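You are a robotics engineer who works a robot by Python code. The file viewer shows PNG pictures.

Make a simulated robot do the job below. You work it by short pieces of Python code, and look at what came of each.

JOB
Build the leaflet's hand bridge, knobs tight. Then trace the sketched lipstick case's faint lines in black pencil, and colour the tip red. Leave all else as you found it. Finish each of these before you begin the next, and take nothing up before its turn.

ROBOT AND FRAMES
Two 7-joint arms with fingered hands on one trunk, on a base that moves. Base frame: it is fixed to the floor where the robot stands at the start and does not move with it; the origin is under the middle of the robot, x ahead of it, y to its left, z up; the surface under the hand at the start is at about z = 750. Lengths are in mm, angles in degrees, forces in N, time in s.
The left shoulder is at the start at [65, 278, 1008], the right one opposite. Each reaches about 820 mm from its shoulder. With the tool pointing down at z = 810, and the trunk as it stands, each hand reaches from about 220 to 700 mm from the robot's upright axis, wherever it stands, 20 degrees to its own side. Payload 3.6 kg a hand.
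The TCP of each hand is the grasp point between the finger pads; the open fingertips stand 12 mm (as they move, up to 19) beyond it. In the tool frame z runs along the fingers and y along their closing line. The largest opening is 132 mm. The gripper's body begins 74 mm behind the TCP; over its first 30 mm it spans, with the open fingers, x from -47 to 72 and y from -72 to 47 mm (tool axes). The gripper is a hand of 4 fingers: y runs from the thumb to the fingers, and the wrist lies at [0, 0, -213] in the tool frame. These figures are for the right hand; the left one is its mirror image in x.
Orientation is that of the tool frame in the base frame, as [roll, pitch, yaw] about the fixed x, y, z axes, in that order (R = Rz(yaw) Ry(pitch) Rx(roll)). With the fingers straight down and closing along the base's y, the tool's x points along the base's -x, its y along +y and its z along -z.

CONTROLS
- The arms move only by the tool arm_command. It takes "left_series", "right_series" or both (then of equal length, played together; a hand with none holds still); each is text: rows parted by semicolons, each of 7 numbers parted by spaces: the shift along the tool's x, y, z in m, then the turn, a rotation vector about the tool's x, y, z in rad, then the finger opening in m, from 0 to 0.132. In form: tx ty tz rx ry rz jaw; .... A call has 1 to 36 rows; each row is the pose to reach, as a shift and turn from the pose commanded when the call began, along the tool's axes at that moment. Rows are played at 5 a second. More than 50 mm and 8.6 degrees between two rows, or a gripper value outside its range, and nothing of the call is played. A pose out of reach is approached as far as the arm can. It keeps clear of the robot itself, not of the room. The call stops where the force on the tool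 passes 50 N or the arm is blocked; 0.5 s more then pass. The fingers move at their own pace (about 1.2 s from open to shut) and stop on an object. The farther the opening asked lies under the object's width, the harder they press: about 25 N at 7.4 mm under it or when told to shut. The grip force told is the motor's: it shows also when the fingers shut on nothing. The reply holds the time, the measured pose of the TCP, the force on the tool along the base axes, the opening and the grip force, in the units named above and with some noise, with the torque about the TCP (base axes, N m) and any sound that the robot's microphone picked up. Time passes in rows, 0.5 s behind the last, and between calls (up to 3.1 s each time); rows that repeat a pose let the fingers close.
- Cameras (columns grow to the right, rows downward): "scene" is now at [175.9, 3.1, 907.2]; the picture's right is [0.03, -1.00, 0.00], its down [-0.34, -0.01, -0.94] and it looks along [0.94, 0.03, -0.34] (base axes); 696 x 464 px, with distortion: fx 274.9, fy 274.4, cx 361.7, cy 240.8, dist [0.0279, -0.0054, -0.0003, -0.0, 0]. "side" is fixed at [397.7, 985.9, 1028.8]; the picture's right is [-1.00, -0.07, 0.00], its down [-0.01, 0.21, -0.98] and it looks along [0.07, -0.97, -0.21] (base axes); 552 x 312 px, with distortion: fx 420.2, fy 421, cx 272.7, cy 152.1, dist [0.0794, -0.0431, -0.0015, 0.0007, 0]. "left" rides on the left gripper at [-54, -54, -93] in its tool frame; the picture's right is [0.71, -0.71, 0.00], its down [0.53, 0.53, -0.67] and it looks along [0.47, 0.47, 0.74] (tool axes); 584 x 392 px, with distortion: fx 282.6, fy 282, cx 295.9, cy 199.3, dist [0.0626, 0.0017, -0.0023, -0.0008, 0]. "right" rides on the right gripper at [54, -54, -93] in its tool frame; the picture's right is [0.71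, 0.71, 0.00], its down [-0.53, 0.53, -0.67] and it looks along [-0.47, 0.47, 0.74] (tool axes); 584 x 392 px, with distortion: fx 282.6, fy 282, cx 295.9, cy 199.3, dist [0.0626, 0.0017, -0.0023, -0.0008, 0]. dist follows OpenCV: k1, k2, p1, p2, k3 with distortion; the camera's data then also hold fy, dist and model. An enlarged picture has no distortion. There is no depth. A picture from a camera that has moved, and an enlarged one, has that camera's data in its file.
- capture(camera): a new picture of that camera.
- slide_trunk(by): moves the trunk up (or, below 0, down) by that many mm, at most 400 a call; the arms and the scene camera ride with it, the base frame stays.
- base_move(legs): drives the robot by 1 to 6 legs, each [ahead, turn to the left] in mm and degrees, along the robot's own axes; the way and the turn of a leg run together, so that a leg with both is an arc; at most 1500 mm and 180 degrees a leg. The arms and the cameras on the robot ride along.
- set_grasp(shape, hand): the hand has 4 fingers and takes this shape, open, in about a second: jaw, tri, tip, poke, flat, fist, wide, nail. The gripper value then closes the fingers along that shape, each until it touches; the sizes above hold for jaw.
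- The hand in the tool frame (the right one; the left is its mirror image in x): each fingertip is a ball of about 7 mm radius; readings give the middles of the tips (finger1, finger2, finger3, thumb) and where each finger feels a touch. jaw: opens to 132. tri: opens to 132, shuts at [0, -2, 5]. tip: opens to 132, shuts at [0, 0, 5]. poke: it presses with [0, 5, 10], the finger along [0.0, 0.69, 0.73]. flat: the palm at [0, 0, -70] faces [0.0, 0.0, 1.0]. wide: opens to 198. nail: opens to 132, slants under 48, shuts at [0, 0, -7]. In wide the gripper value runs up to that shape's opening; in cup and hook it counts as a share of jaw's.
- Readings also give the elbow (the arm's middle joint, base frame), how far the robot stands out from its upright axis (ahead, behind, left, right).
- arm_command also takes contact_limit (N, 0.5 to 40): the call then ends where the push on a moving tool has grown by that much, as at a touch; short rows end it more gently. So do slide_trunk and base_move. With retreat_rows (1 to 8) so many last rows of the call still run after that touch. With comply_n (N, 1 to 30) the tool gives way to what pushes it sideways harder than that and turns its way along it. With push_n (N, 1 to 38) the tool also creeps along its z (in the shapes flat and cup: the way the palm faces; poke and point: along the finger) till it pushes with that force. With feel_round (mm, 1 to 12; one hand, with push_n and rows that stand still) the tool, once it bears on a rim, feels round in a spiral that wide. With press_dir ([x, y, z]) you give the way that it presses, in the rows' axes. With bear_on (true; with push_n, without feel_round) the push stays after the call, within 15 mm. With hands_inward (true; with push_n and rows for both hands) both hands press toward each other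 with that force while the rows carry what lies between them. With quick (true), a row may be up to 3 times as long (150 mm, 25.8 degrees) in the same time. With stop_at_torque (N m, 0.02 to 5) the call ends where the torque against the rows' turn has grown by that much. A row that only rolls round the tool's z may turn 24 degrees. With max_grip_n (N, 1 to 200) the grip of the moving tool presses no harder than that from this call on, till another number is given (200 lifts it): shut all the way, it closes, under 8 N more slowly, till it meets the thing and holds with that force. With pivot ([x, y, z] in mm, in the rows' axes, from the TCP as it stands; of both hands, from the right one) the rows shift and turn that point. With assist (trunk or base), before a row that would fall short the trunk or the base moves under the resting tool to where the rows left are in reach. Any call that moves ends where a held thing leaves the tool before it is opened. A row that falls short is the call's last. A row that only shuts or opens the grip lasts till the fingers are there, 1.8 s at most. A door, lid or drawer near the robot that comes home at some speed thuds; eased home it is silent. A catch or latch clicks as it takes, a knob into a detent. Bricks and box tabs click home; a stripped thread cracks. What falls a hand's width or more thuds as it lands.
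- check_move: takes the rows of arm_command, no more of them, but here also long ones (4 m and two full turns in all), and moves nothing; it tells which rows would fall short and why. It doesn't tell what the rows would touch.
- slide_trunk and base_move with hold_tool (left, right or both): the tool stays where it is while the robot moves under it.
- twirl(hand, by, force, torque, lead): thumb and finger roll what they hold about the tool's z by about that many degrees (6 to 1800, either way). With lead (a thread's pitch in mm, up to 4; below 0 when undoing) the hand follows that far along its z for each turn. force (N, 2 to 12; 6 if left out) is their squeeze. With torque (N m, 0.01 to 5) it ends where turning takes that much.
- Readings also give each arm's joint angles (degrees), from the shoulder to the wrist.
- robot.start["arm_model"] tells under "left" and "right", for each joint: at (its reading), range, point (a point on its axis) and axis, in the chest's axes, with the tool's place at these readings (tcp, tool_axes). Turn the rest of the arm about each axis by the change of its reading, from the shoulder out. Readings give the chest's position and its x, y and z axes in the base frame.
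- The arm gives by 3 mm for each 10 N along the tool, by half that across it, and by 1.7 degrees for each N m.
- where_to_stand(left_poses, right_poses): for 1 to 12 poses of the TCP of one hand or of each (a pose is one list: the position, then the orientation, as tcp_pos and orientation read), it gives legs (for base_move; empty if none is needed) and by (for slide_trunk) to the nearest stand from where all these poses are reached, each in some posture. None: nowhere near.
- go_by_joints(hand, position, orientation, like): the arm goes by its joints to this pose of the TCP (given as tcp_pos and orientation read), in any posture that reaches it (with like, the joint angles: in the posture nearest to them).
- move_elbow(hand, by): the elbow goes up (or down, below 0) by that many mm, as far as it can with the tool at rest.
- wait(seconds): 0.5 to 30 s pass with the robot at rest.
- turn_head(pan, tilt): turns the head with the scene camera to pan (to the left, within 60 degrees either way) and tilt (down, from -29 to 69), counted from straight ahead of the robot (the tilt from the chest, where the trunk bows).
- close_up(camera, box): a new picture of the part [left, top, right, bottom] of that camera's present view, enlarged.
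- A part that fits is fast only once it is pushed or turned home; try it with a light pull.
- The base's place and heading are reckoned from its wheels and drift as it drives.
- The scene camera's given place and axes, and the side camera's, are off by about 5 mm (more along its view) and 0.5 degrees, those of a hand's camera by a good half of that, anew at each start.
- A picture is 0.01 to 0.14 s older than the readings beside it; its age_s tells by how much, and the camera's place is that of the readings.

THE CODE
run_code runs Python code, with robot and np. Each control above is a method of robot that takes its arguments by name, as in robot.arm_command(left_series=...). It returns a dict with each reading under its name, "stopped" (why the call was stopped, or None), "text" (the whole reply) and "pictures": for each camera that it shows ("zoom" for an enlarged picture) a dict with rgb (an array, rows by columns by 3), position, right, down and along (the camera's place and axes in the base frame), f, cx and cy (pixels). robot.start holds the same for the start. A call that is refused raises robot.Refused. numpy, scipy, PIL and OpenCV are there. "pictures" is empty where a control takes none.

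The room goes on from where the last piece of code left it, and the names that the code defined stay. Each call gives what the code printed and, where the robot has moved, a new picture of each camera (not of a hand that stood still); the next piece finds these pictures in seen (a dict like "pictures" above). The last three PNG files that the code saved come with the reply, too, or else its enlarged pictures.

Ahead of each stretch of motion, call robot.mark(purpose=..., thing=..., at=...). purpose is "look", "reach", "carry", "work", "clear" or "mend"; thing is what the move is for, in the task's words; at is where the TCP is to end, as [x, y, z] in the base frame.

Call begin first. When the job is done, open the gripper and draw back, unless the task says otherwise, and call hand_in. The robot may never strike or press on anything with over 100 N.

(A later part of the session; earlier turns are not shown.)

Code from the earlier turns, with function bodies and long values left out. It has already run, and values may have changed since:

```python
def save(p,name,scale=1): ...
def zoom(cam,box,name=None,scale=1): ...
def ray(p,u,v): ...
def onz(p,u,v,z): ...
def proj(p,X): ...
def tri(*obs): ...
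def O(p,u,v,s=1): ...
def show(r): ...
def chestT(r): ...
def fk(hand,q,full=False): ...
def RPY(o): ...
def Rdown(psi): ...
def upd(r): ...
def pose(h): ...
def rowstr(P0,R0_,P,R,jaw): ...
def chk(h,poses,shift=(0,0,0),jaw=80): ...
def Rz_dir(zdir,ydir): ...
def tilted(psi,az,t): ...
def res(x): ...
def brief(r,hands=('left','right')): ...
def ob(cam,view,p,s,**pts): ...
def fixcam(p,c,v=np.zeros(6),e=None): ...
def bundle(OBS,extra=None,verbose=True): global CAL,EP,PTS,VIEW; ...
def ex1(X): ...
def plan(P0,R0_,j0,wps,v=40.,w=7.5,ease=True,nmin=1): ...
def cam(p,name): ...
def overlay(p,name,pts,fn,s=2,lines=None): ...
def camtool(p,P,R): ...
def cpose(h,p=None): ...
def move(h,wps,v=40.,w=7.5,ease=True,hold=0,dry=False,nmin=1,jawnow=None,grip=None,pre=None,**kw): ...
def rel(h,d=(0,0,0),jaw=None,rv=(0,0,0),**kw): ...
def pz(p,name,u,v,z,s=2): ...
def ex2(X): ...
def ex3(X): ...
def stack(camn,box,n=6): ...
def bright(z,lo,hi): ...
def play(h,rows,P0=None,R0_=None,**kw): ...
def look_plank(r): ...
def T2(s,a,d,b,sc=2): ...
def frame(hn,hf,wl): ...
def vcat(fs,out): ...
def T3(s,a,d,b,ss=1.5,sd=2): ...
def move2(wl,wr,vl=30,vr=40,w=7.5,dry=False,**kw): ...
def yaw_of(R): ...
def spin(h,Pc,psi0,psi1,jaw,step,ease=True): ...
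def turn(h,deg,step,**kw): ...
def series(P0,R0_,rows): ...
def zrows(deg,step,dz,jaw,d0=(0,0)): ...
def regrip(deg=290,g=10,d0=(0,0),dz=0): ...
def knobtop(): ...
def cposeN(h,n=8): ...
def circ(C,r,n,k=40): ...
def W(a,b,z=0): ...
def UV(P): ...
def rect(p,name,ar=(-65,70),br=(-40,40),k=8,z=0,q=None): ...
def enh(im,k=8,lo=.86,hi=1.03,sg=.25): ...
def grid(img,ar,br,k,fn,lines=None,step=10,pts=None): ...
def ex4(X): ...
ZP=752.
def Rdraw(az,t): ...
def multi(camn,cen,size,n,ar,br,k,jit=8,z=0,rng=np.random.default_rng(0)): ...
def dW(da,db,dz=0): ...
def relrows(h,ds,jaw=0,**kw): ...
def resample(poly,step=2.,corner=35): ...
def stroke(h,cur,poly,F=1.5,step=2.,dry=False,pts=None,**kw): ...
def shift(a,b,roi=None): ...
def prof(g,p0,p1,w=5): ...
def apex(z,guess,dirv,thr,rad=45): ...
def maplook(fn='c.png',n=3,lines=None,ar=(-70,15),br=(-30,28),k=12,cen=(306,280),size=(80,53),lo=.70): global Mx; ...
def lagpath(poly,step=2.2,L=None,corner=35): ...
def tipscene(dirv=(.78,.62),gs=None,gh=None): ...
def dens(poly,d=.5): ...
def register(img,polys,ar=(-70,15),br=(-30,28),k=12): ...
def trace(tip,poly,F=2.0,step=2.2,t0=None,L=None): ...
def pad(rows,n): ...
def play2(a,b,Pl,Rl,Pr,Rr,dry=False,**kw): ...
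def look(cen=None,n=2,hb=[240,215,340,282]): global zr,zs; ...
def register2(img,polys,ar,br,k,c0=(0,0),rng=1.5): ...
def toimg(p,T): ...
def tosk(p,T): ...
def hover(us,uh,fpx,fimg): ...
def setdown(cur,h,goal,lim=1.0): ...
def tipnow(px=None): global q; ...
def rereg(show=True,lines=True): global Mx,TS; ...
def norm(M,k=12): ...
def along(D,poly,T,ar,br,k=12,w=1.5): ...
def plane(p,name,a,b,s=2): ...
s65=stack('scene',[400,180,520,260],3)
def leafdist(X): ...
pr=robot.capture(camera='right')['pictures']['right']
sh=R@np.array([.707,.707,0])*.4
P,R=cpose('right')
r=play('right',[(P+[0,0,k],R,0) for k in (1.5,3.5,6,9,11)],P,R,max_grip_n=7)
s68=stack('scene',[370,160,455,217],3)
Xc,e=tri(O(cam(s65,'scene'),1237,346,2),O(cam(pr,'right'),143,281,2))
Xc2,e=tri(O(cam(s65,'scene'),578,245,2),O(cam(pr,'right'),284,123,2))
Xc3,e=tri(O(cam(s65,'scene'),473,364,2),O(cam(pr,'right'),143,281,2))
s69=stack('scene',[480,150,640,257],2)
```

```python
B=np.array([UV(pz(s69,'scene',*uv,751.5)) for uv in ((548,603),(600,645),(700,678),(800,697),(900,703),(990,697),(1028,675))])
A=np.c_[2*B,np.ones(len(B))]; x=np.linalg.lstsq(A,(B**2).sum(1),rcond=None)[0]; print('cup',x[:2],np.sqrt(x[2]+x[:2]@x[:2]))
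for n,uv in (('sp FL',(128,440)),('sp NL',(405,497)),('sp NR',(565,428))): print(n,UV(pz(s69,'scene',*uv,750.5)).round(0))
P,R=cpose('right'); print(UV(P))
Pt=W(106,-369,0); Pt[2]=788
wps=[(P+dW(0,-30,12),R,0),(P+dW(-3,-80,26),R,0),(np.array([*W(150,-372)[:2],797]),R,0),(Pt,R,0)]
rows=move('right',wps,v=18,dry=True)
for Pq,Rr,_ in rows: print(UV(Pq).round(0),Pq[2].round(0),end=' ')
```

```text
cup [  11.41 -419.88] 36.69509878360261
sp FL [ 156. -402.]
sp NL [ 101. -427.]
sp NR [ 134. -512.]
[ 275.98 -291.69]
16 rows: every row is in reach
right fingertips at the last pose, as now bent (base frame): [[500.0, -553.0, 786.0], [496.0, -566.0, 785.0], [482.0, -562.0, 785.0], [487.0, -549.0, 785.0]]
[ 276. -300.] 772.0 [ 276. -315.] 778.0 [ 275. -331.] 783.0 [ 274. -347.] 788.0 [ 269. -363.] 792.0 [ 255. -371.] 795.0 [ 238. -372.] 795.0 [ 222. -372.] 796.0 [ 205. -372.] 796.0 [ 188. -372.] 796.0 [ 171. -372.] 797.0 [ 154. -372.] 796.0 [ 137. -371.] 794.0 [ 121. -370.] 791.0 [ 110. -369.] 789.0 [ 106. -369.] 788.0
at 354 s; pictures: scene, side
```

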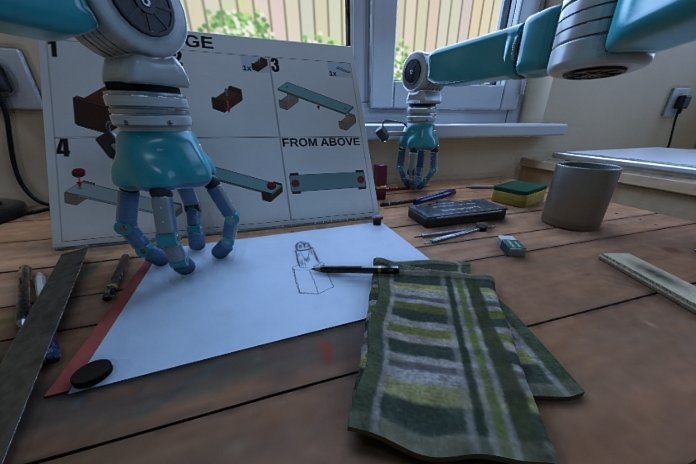

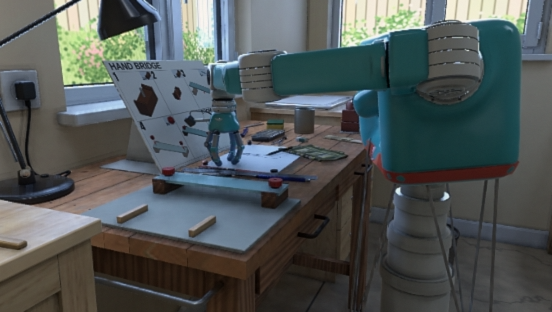

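```python
def Wz(a,b,z): return W(a,b,z-ZP)
Pt=Wz(106,-368,787)
wps=[(Wz(276,-330,782),R,0),(Wz(272,-385,793),R,0),(Wz(222,-380,803),R,0),(Wz(160,-360,805),R,0),(Wz(108,-362,800),R,0),(Pt,R,0)]
rows=move('right',wps,v=18,dry=True)
for Pq,Rr,_ in rows: print(UV(Pq).round(0),Pq[2].round(0),end=' ')
robot.mark(purpose='carry',thing='red pencil (onto the tin lid, to take it deeper)',at=Pt.round().tolist())
r=move('right',wps,v=18)
print({k:v for k,v in r.items() if 'press' in k or 'mean' in k or 'sound' in k},r['right_elbow'])
s70=stack('scene',[400,150,560,257],3); save(bright(s70,0,170),'a.png',2)
r70=zoom('right',[200,100,400,300],'b.png',2)
```

```text
17 rows: every row is in reach
right fingertips at the last pose, as now bent (base frame): [[500.0, -552.0, 785.0], [496.0, -565.0, 784.0], [483.0, -561.0, 784.0], [487.0, -548.0, 784.0]]
[ 276. -300.] 772.0 [ 276. -316.] 777.0 [ 276. -333.] 782.0 [ 275. -350.] 786.0 [ 273. -367.] 789.0 [ 263. -380.] 794.0 [ 247. -382.] 798.0 [ 230. -380.] 801.0 [ 213. -377.] 803.0 [ 196. -372.] 804.0 [ 180. -367.] 804.0 [ 163. -363.] 804.0 [ 146. -361.] 803.0 [ 128. -361.] 802.0 [ 111. -362.] 800.0 [ 107. -366.] 791.0 [ 106. -368.] 787.0 t=358.0 stopped=None
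right pos [490.0, -556.4, 787.8] ori [-179.8, 0.0, 27.1] F [-0.5, -0.5, -0.3] M [0.02, 0.01, 0.0] w 10.3 gf 7.3
  cam pose [ 489.26 -556.19  786.87] [-179.8, -0.04, 27.23] | tips [[9.5, 0.0, 4.3], [0.3, 8.9, 4.0], [-9.8, 0.3, 4.3], [-0.5, -9.3, 4.2]] {'right_touch': [[6.7, -3.0, 9.2], [-2.8, 7.3, 8.7], [-7.5, 2.9, 8.8], [3.5, -6.4, 5.9]]}
{'left_still pressing with': 6} [212.6, -582.2, 1083.2]
at 358 s; pictures: scene, right, side, a.png, b.png
```

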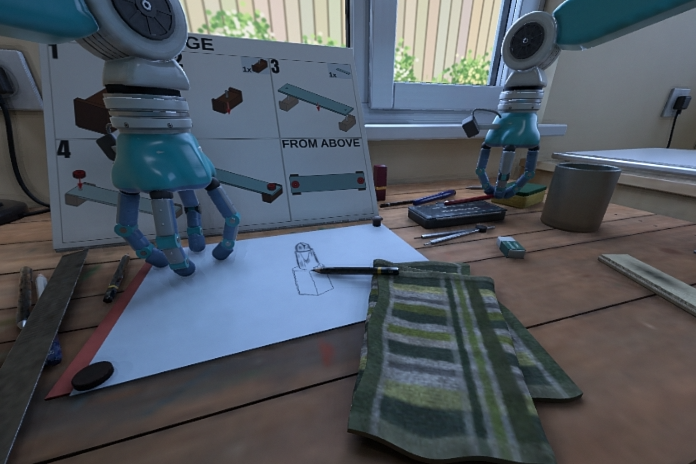

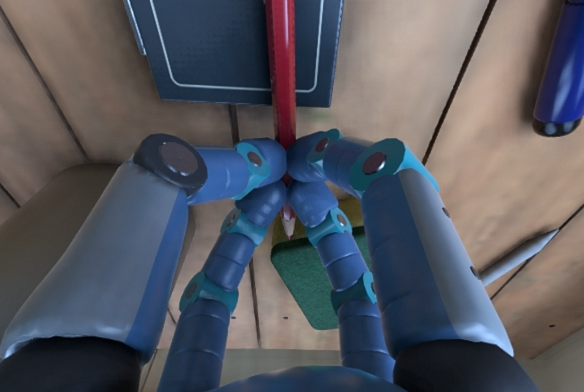

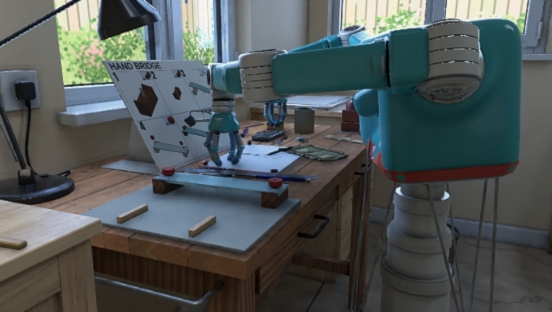

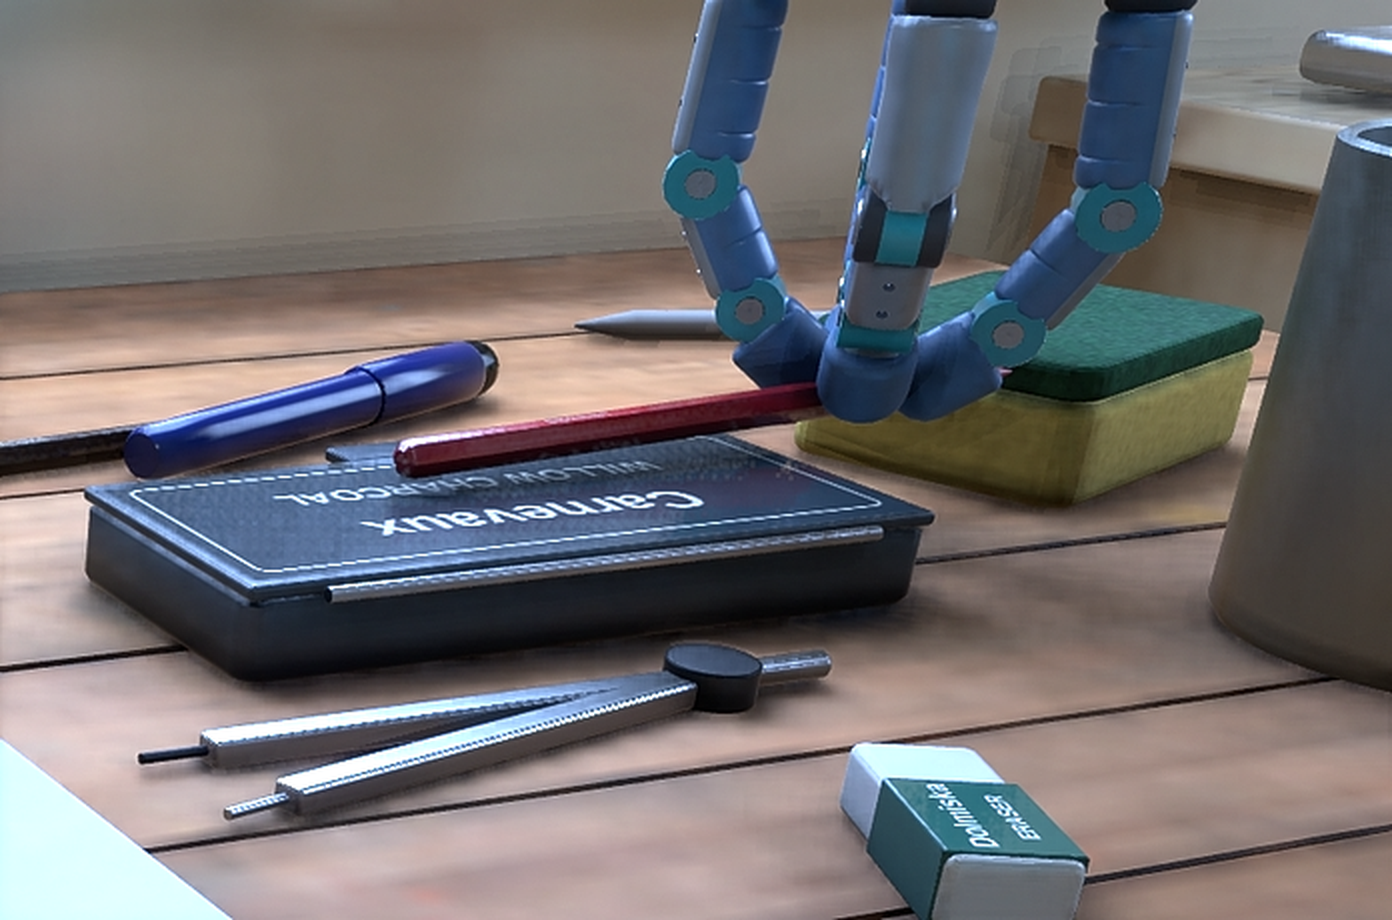

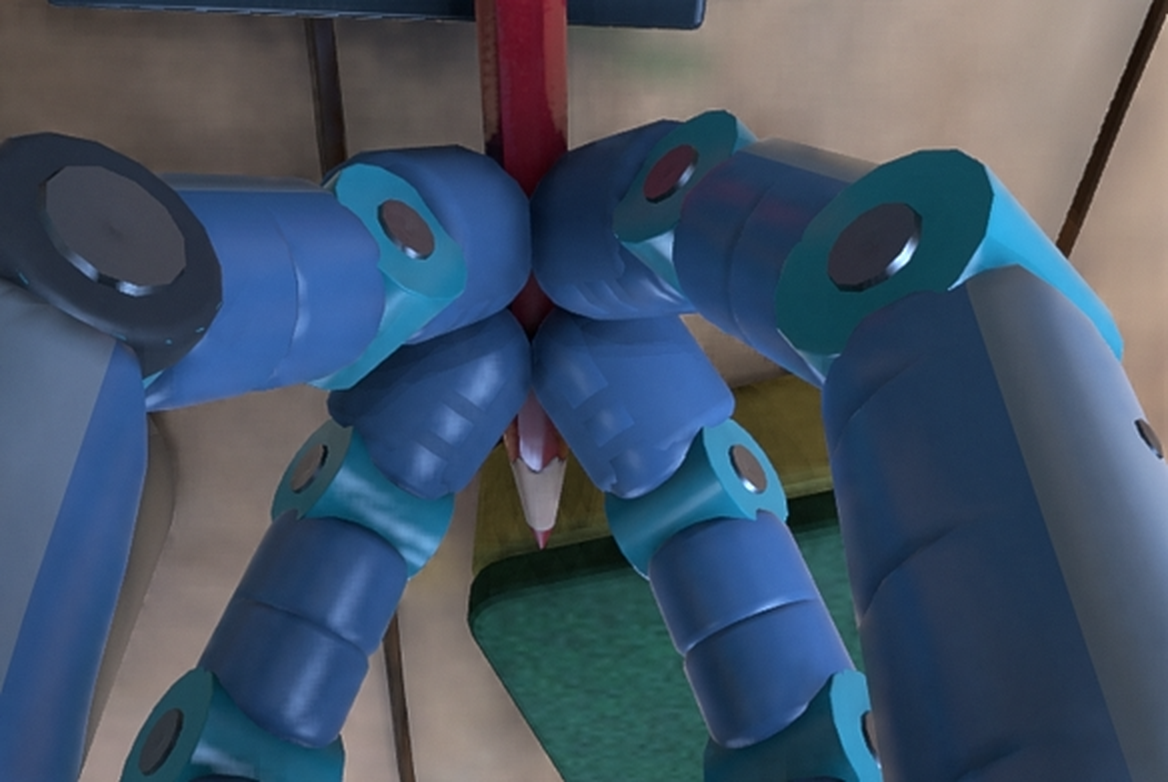

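```python
pr2=robot.capture(camera='right')['pictures']['right']; P,R=cpose('right')
print('TCP',UV(P),P[2],'edge',UV(pz(pr2,'right',160,100,769.5,1)),UV(pz(pr2,'right',331,107,769.5,1)))
n2,o2=plane(pr2,'right',(280,2),(289,238),1)
def onplane(p,name,u,v,n,o0,s=2): o,d=ray(*O(cam(p,name),u,v,s)); return o+d*((o0-o)@n)/(d@n)
Xr=onplane(s70,'scene',398,458,n2,o2); Xm=onplane(s70,'scene',800,403,n2,o2); Xt=onplane(s70,'scene',1012,371,n2,o2)
for x in (Xr,Xm,Xt): print(UV(x).round(1),x[2].round(1),(R.T@(x-P)).round(1))
print(np.linalg.norm(Xr-Xt))
```

```text
TCP [ 103.94 -367.65] 786.870691503191 edge [  55.47 -345.31] [ 118.91 -344.75]
[  97.1 -248.1] 777.4 [ 82.6 -86.7   9.8]
[ 101.8 -346.9] 779.5 [ 13.7 -15.7   7.4]
[ 104.6 -404.6] 781.4 [-26.5  25.8   5.3]
156.7518213115049
at 358 s; pictures: none, as the robot has not moved
```

```python
r=play('right',[(P+dW(0,-2,-1.5),R,0),(P+dW(0,-4,-3.5),R,0),(P+dW(0,-4,-5),R,0),(P+dW(0,-4,-5.8),R,0)],P,R,contact_limit=1.5)
P,R=cpose('right')
r=play('right',[(P,R,21)],P,R)
print({k:v for k,v in r.items() if 'press' in k or 'mean' in k or 'sound' in k})
s71=stack('scene',[440,160,540,227],3); save(bright(s71,0,170),'a.png',2)
r71=zoom('right',[200,100,400,300],'b.png',2)
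```

```text
t=359.3 stopped=None
right pos [490.4, -561.3, 782.3] ori [-179.8, -0.1, 27.1] F [-0.5, -0.2, -0.6] M [-0.02, -0.06, 0.03] w 10.3 gf 7.3
  cam pose [ 489.85 -560.3   781.9 ] [-179.74, -0.16, 27.19] | tips [[9.5, 0.0, 4.3], [0.3, 8.9, 4.0], [-9.8, 0.3, 4.3], [-0.5, -9.3, 4.2]] {'right_touch': [[6.8, -3.0, 9.2], [-2.9, 8.1, 8.3], [-7.1, 3.1, 9.1], [3.1, -6.0, 6.7]]}
t=360.6 stopped=None
right pos [490.2, -560.6, 781.7] ori [-179.8, 0.0, 27.1] F [1.1, -0.2, 0.0] M [0.04, -0.02, -0.02] w 19.6 gf 0.0
  cam pose [ 488.9  -559.21  781.03] [-179.78, -0.08, 27.16] | tips [[16.2, -0.3, 4.5], [-0.2, 15.9, 4.7], [-16.1, -0.4, 5.3], [0.1, -16.9, 5.6]] {}
{'left_mean force': [0.16, 0.14, 6.04], 'left_still pressing with': 6, 'right_mean force': [0.27, -0.11, 0.15]}
at 361 s; pictures: scene, right, side, a.png, b.png
```

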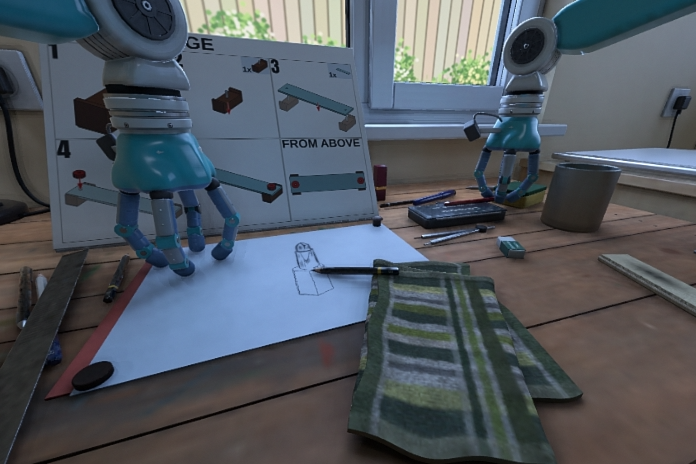

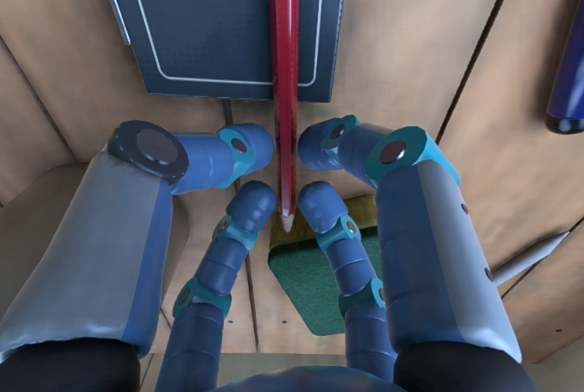

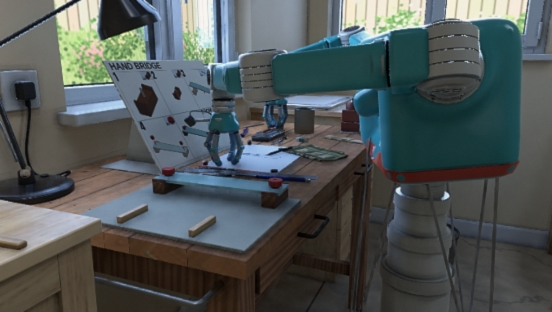

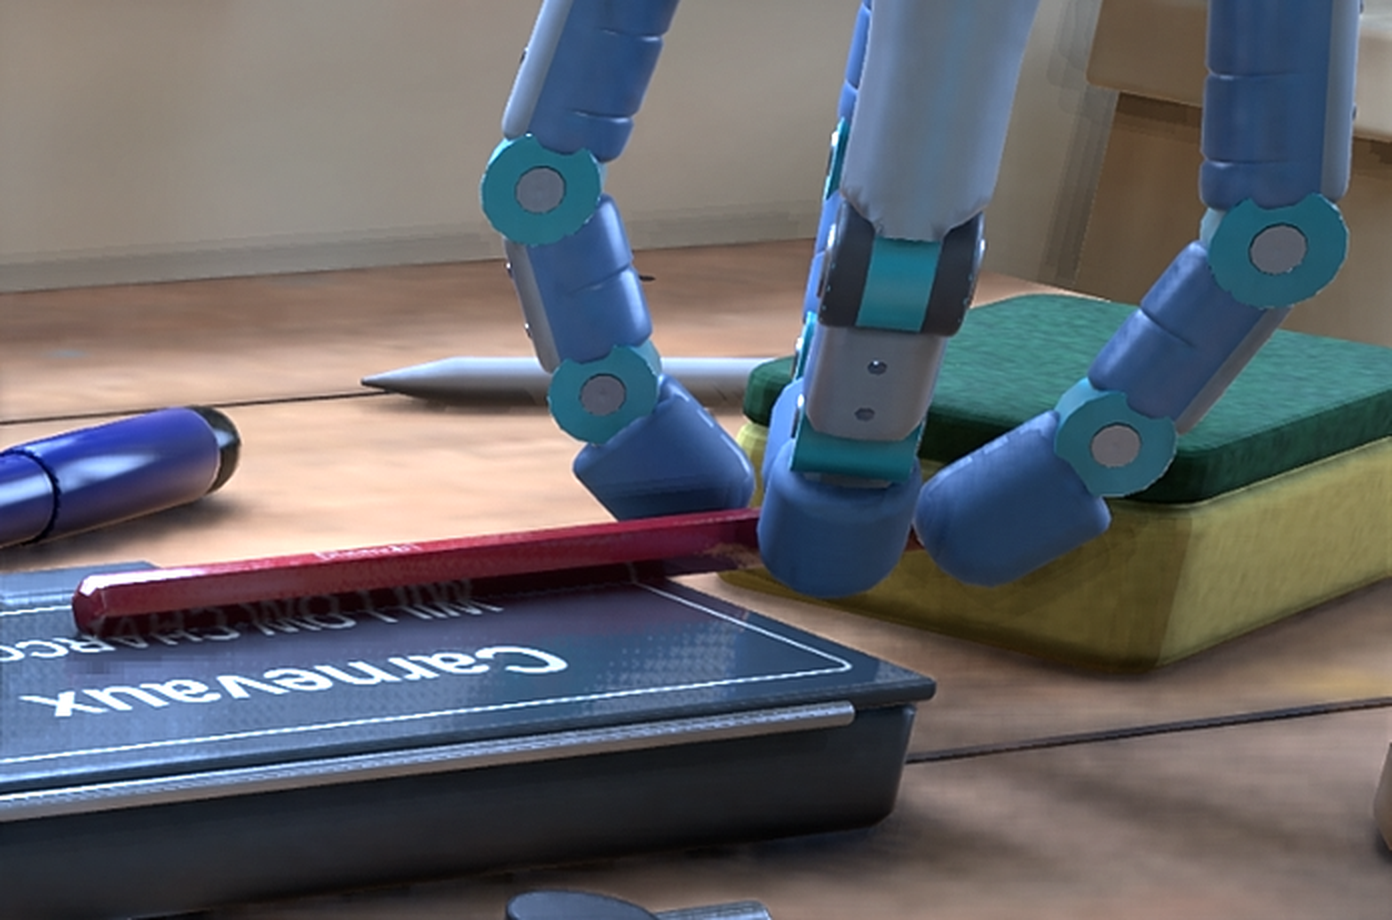

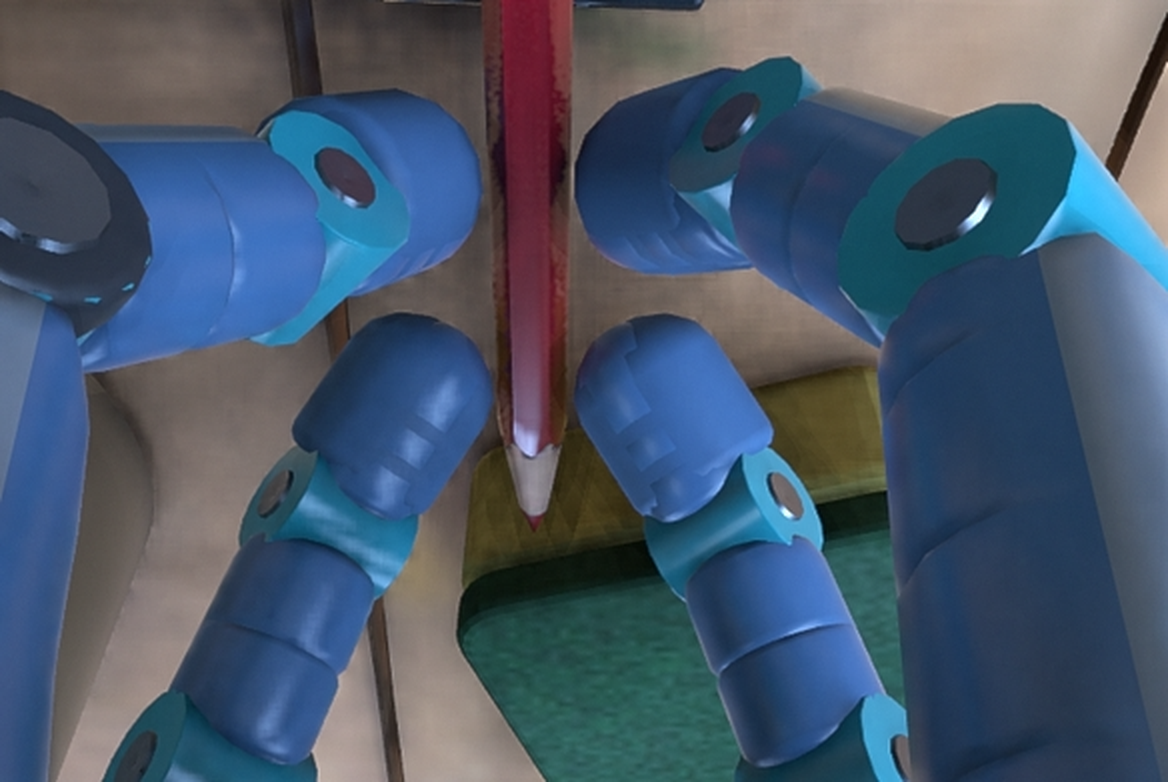

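```python
P,R=cpose('right')
robot.mark(purpose='reach',thing='red pencil',at=(P+[0,0,-4]).round().tolist())
Pq=P+[0,0,-4.0]
r=play('right',[(P+[0,0,-2.5],R,21),(Pq,R,21),(Pq,R,21),(Pq,R,0),(Pq,R,0),(Pq,R,0),(Pq,R,0)],P,R,max_grip_n=24)
s71=stack('scene',[440,160,540,227],3); save(bright(s71,0,170),'a.png',2)
r71=zoom('right',[200,100,400,300],'b.png',2)
```

```text
t=362.8 stopped=None
right pos [490.0, -559.7, 778.6] ori [-179.8, -0.1, 27.1] F [-0.8, 0.0, 0.9] M [-0.01, 0.02, 0.01] w 13.3 gf 24.5
  cam pose [ 489.87 -558.72  778.21] [-179.83, -0.13, 27.12] | tips [[8.9, -0.5, 2.6], [-0.4, 8.8, 3.1], [-7.9, 0.4, 2.9], [0.4, -7.8, 1.8]] {'right_touch': [[6.0, -3.2, 7.4], [-3.4, 6.8, 8.7], [-6.2, 2.0, 9.5], [2.5, -6.6, 5.4]]}
at 363 s; pictures: scene, right, side, a.png, b.png
```

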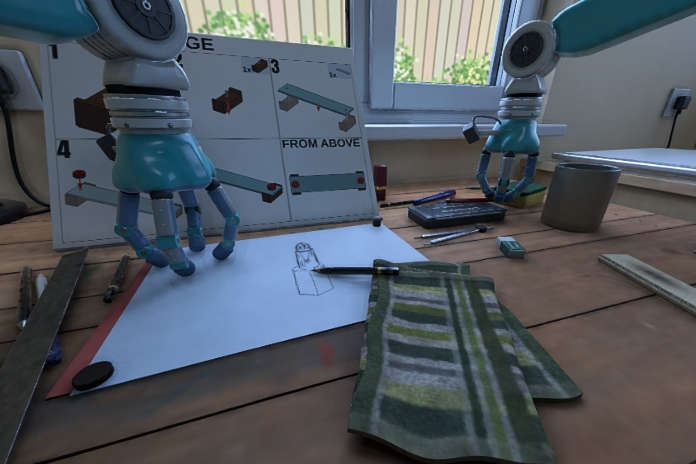

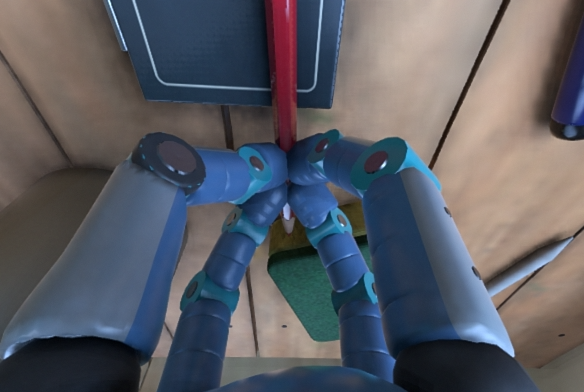

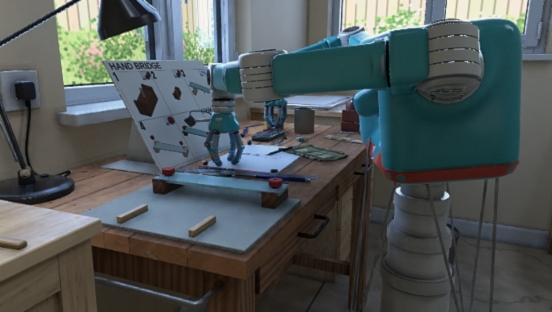

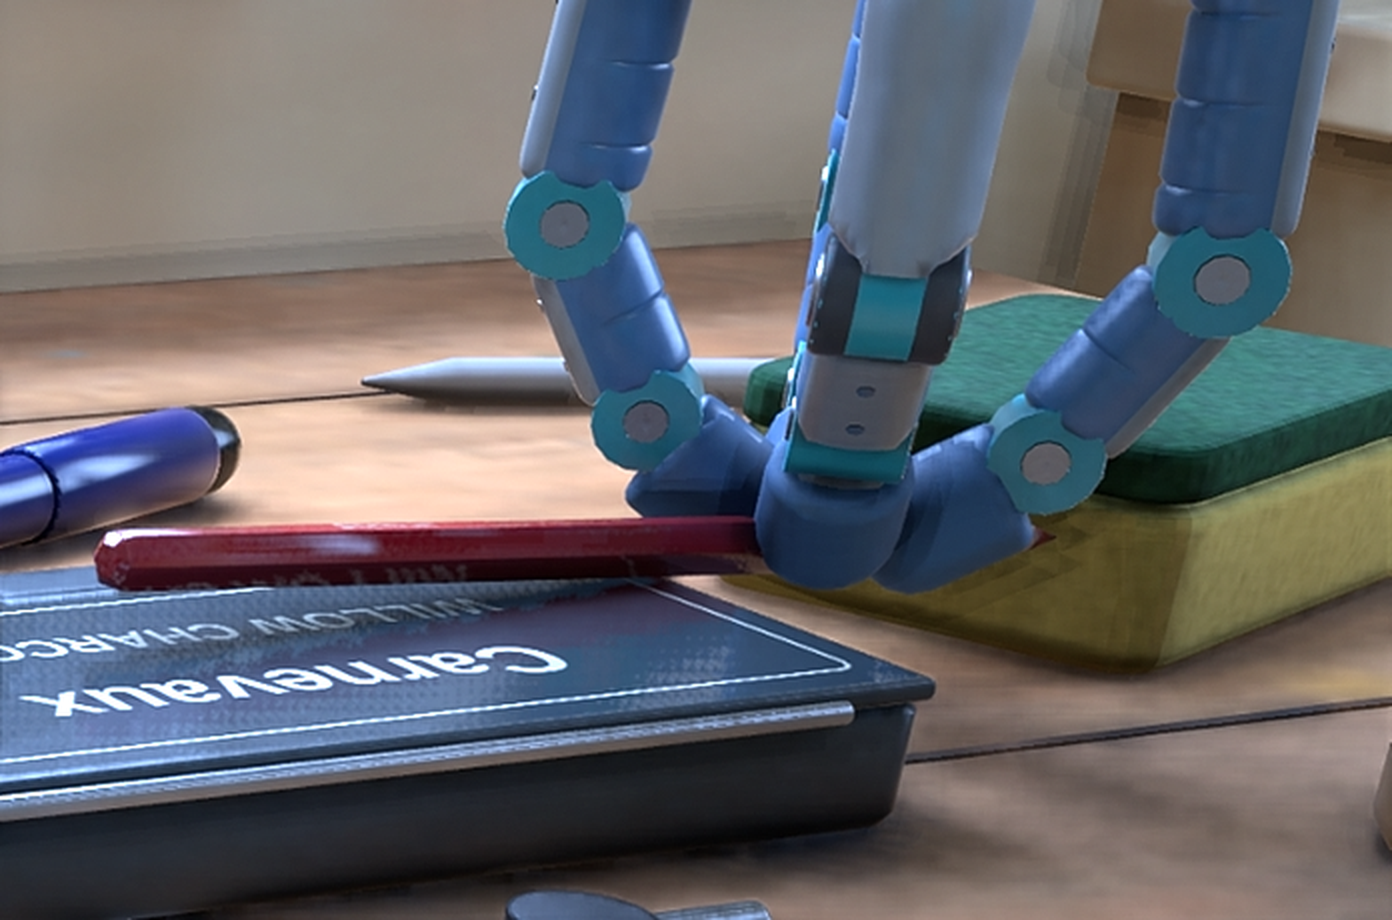

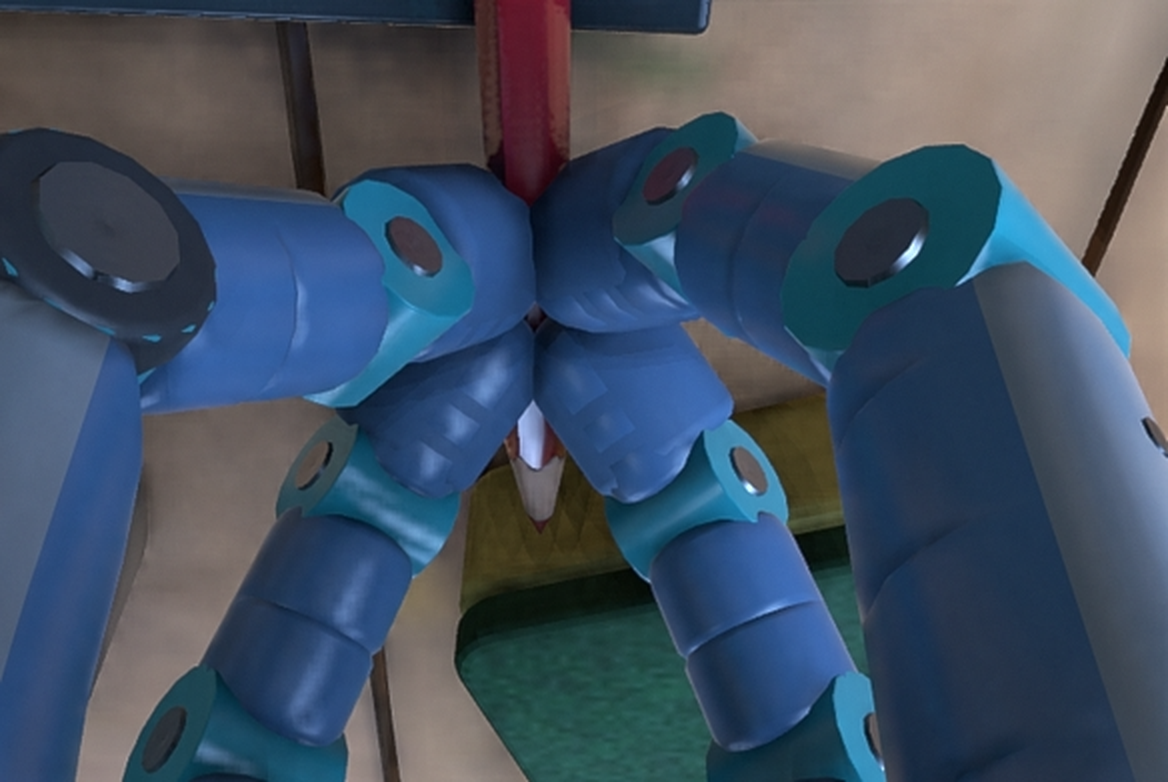

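```python
P,R=cpose('right')
robot.mark(purpose='mend',thing='red pencil',at=(P+[0,0,-3]).round().tolist())
r=play('right',[(P,R,22)],P,R)
s71=stack('scene',[440,160,540,227],3); save(bright(s71,0,170),'a.png',2)
r71=zoom('right',[200,100,400,300],'b.png',2)
pr2=robot.capture(camera='right')['pictures']['right']
```

```text
t=363.8 stopped=None
right pos [490.0, -560.0, 777.4] ori [-179.8, -0.1, 27.1] F [-0.2, -0.5, -0.1] M [-0.02, 0.01, -0.02] w 19.1 gf 0.0
  cam pose [ 488.54 -559.04  777.91] [-179.71, -0.12, 27.1] | tips [[12.9, 0.1, 3.0], [0.6, 14.0, 3.9], [-12.4, -0.4, 3.9], [-0.3, -11.7, 2.9]] {}
at 364 s; pictures: scene, right, side, a.png, b.png
```

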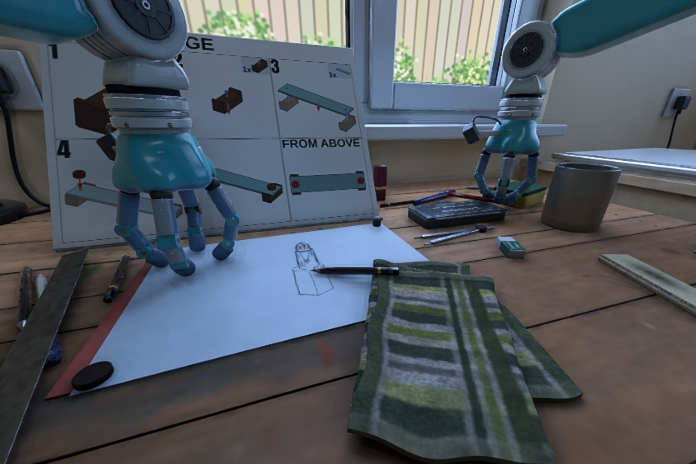

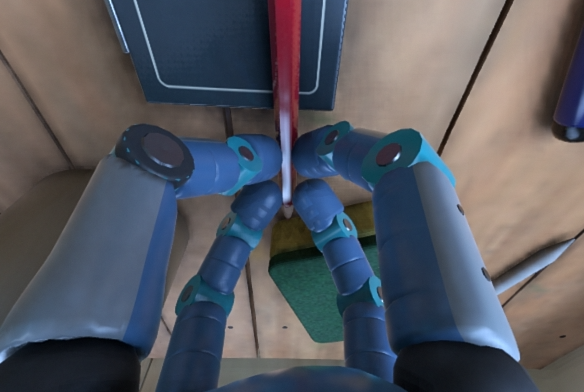

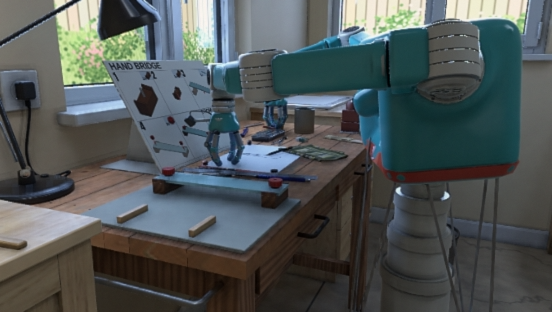

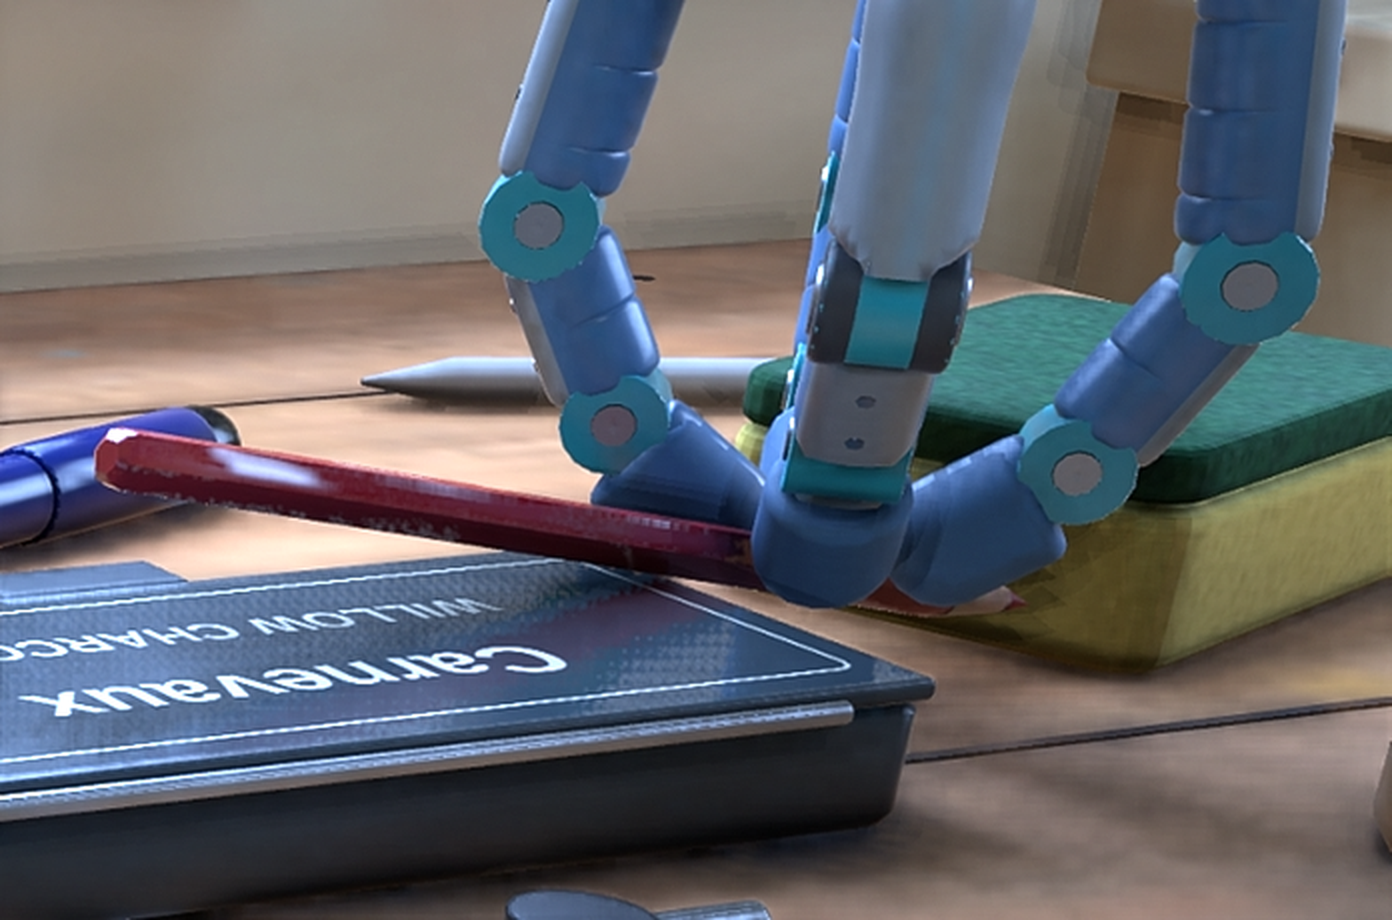

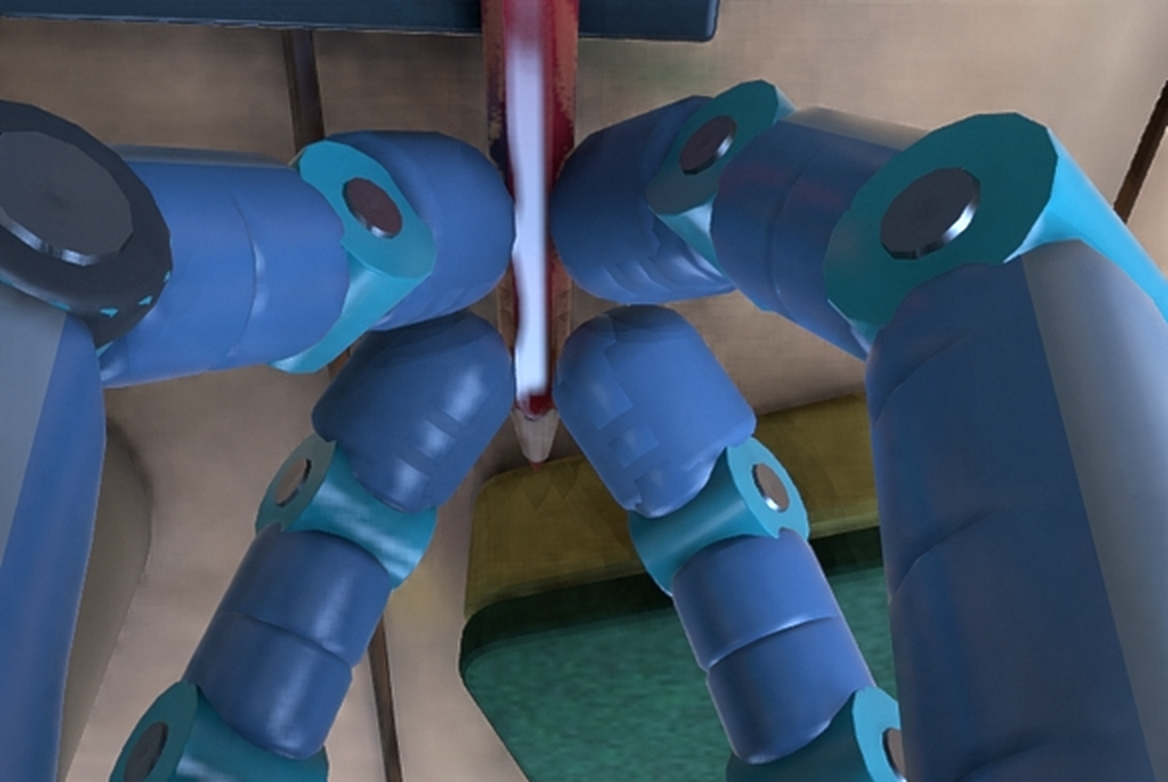

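```python
s71=stack('scene',[440,160,540,227],2); save(bright(s71,0,170),'a.png',2)
r71=zoom('right',[200,100,400,300],'b.png',2)
```

```text
at 364 s; pictures: a.png, b.png
```

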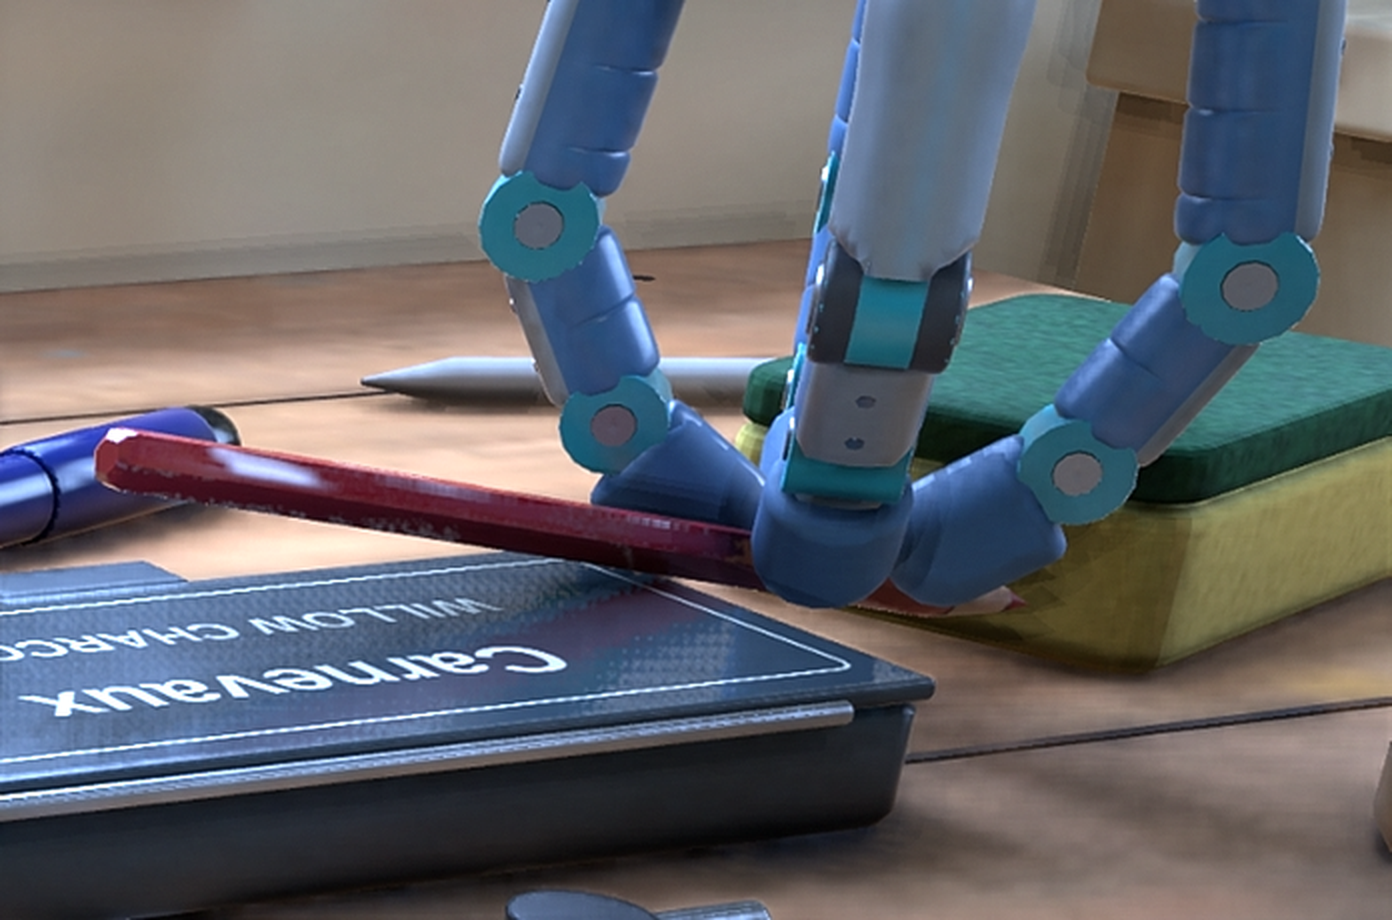

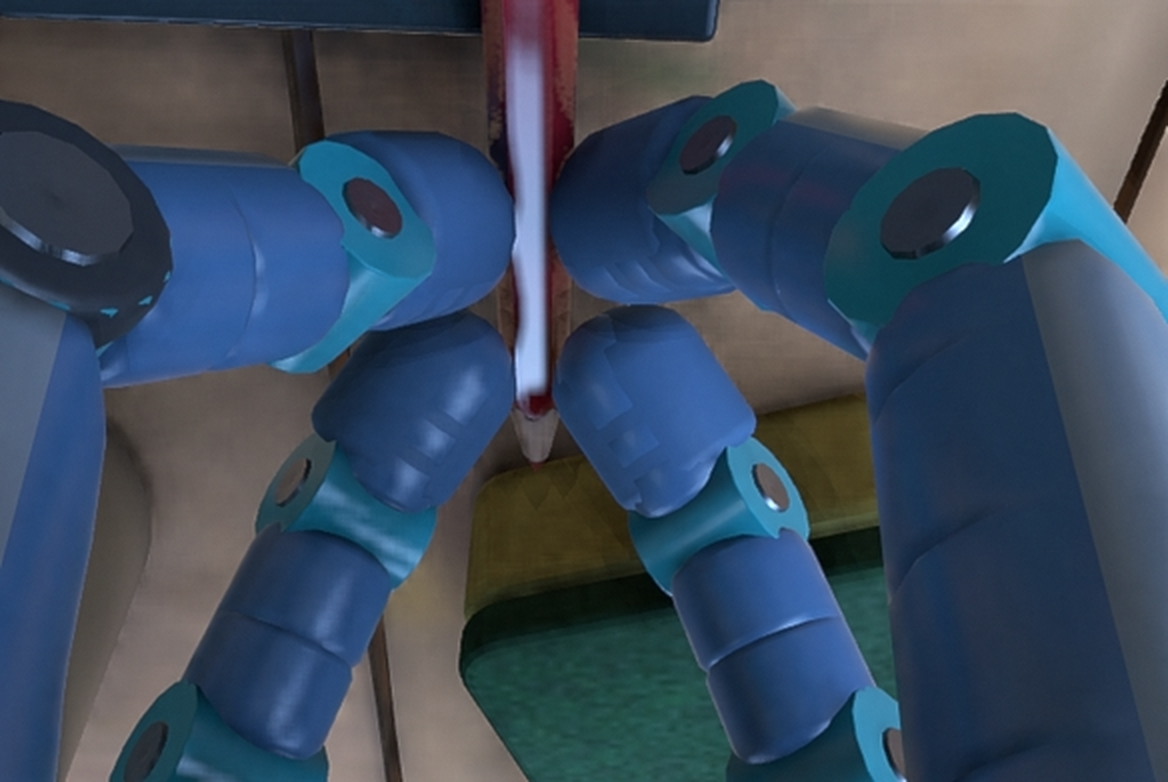

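```python
P,R=cpose('right')
r=play('right',[(P,R,29),(P,R,29),(P,R,29)],P,R)
s71=stack('scene',[440,160,540,227],3); save(bright(s71,0,170),'a.png',2)
r71=zoom('right',[200,100,400,300],'b.png',2)
pr2=robot.capture(camera='right')['pictures']['right']
```

```text
t=365.0 stopped=None
right pos [490.0, -560.1, 777.5] ori [-179.8, 0.0, 27.1] F [0.5, 0.6, -1.1] M [0.0, 0.0, 0.0] w 29.8 gf 0.1
  cam pose [ 488.43 -559.17  778.04] [-179.72, -0.11, 27.09] | tips [[20.9, 0.4, 5.1], [-0.5, 20.7, 5.3], [-21.2, -0.4, 5.0], [0.2, -20.7, 4.6]] {}
at 365 s; pictures: scene, right, side, a.png, b.png
```

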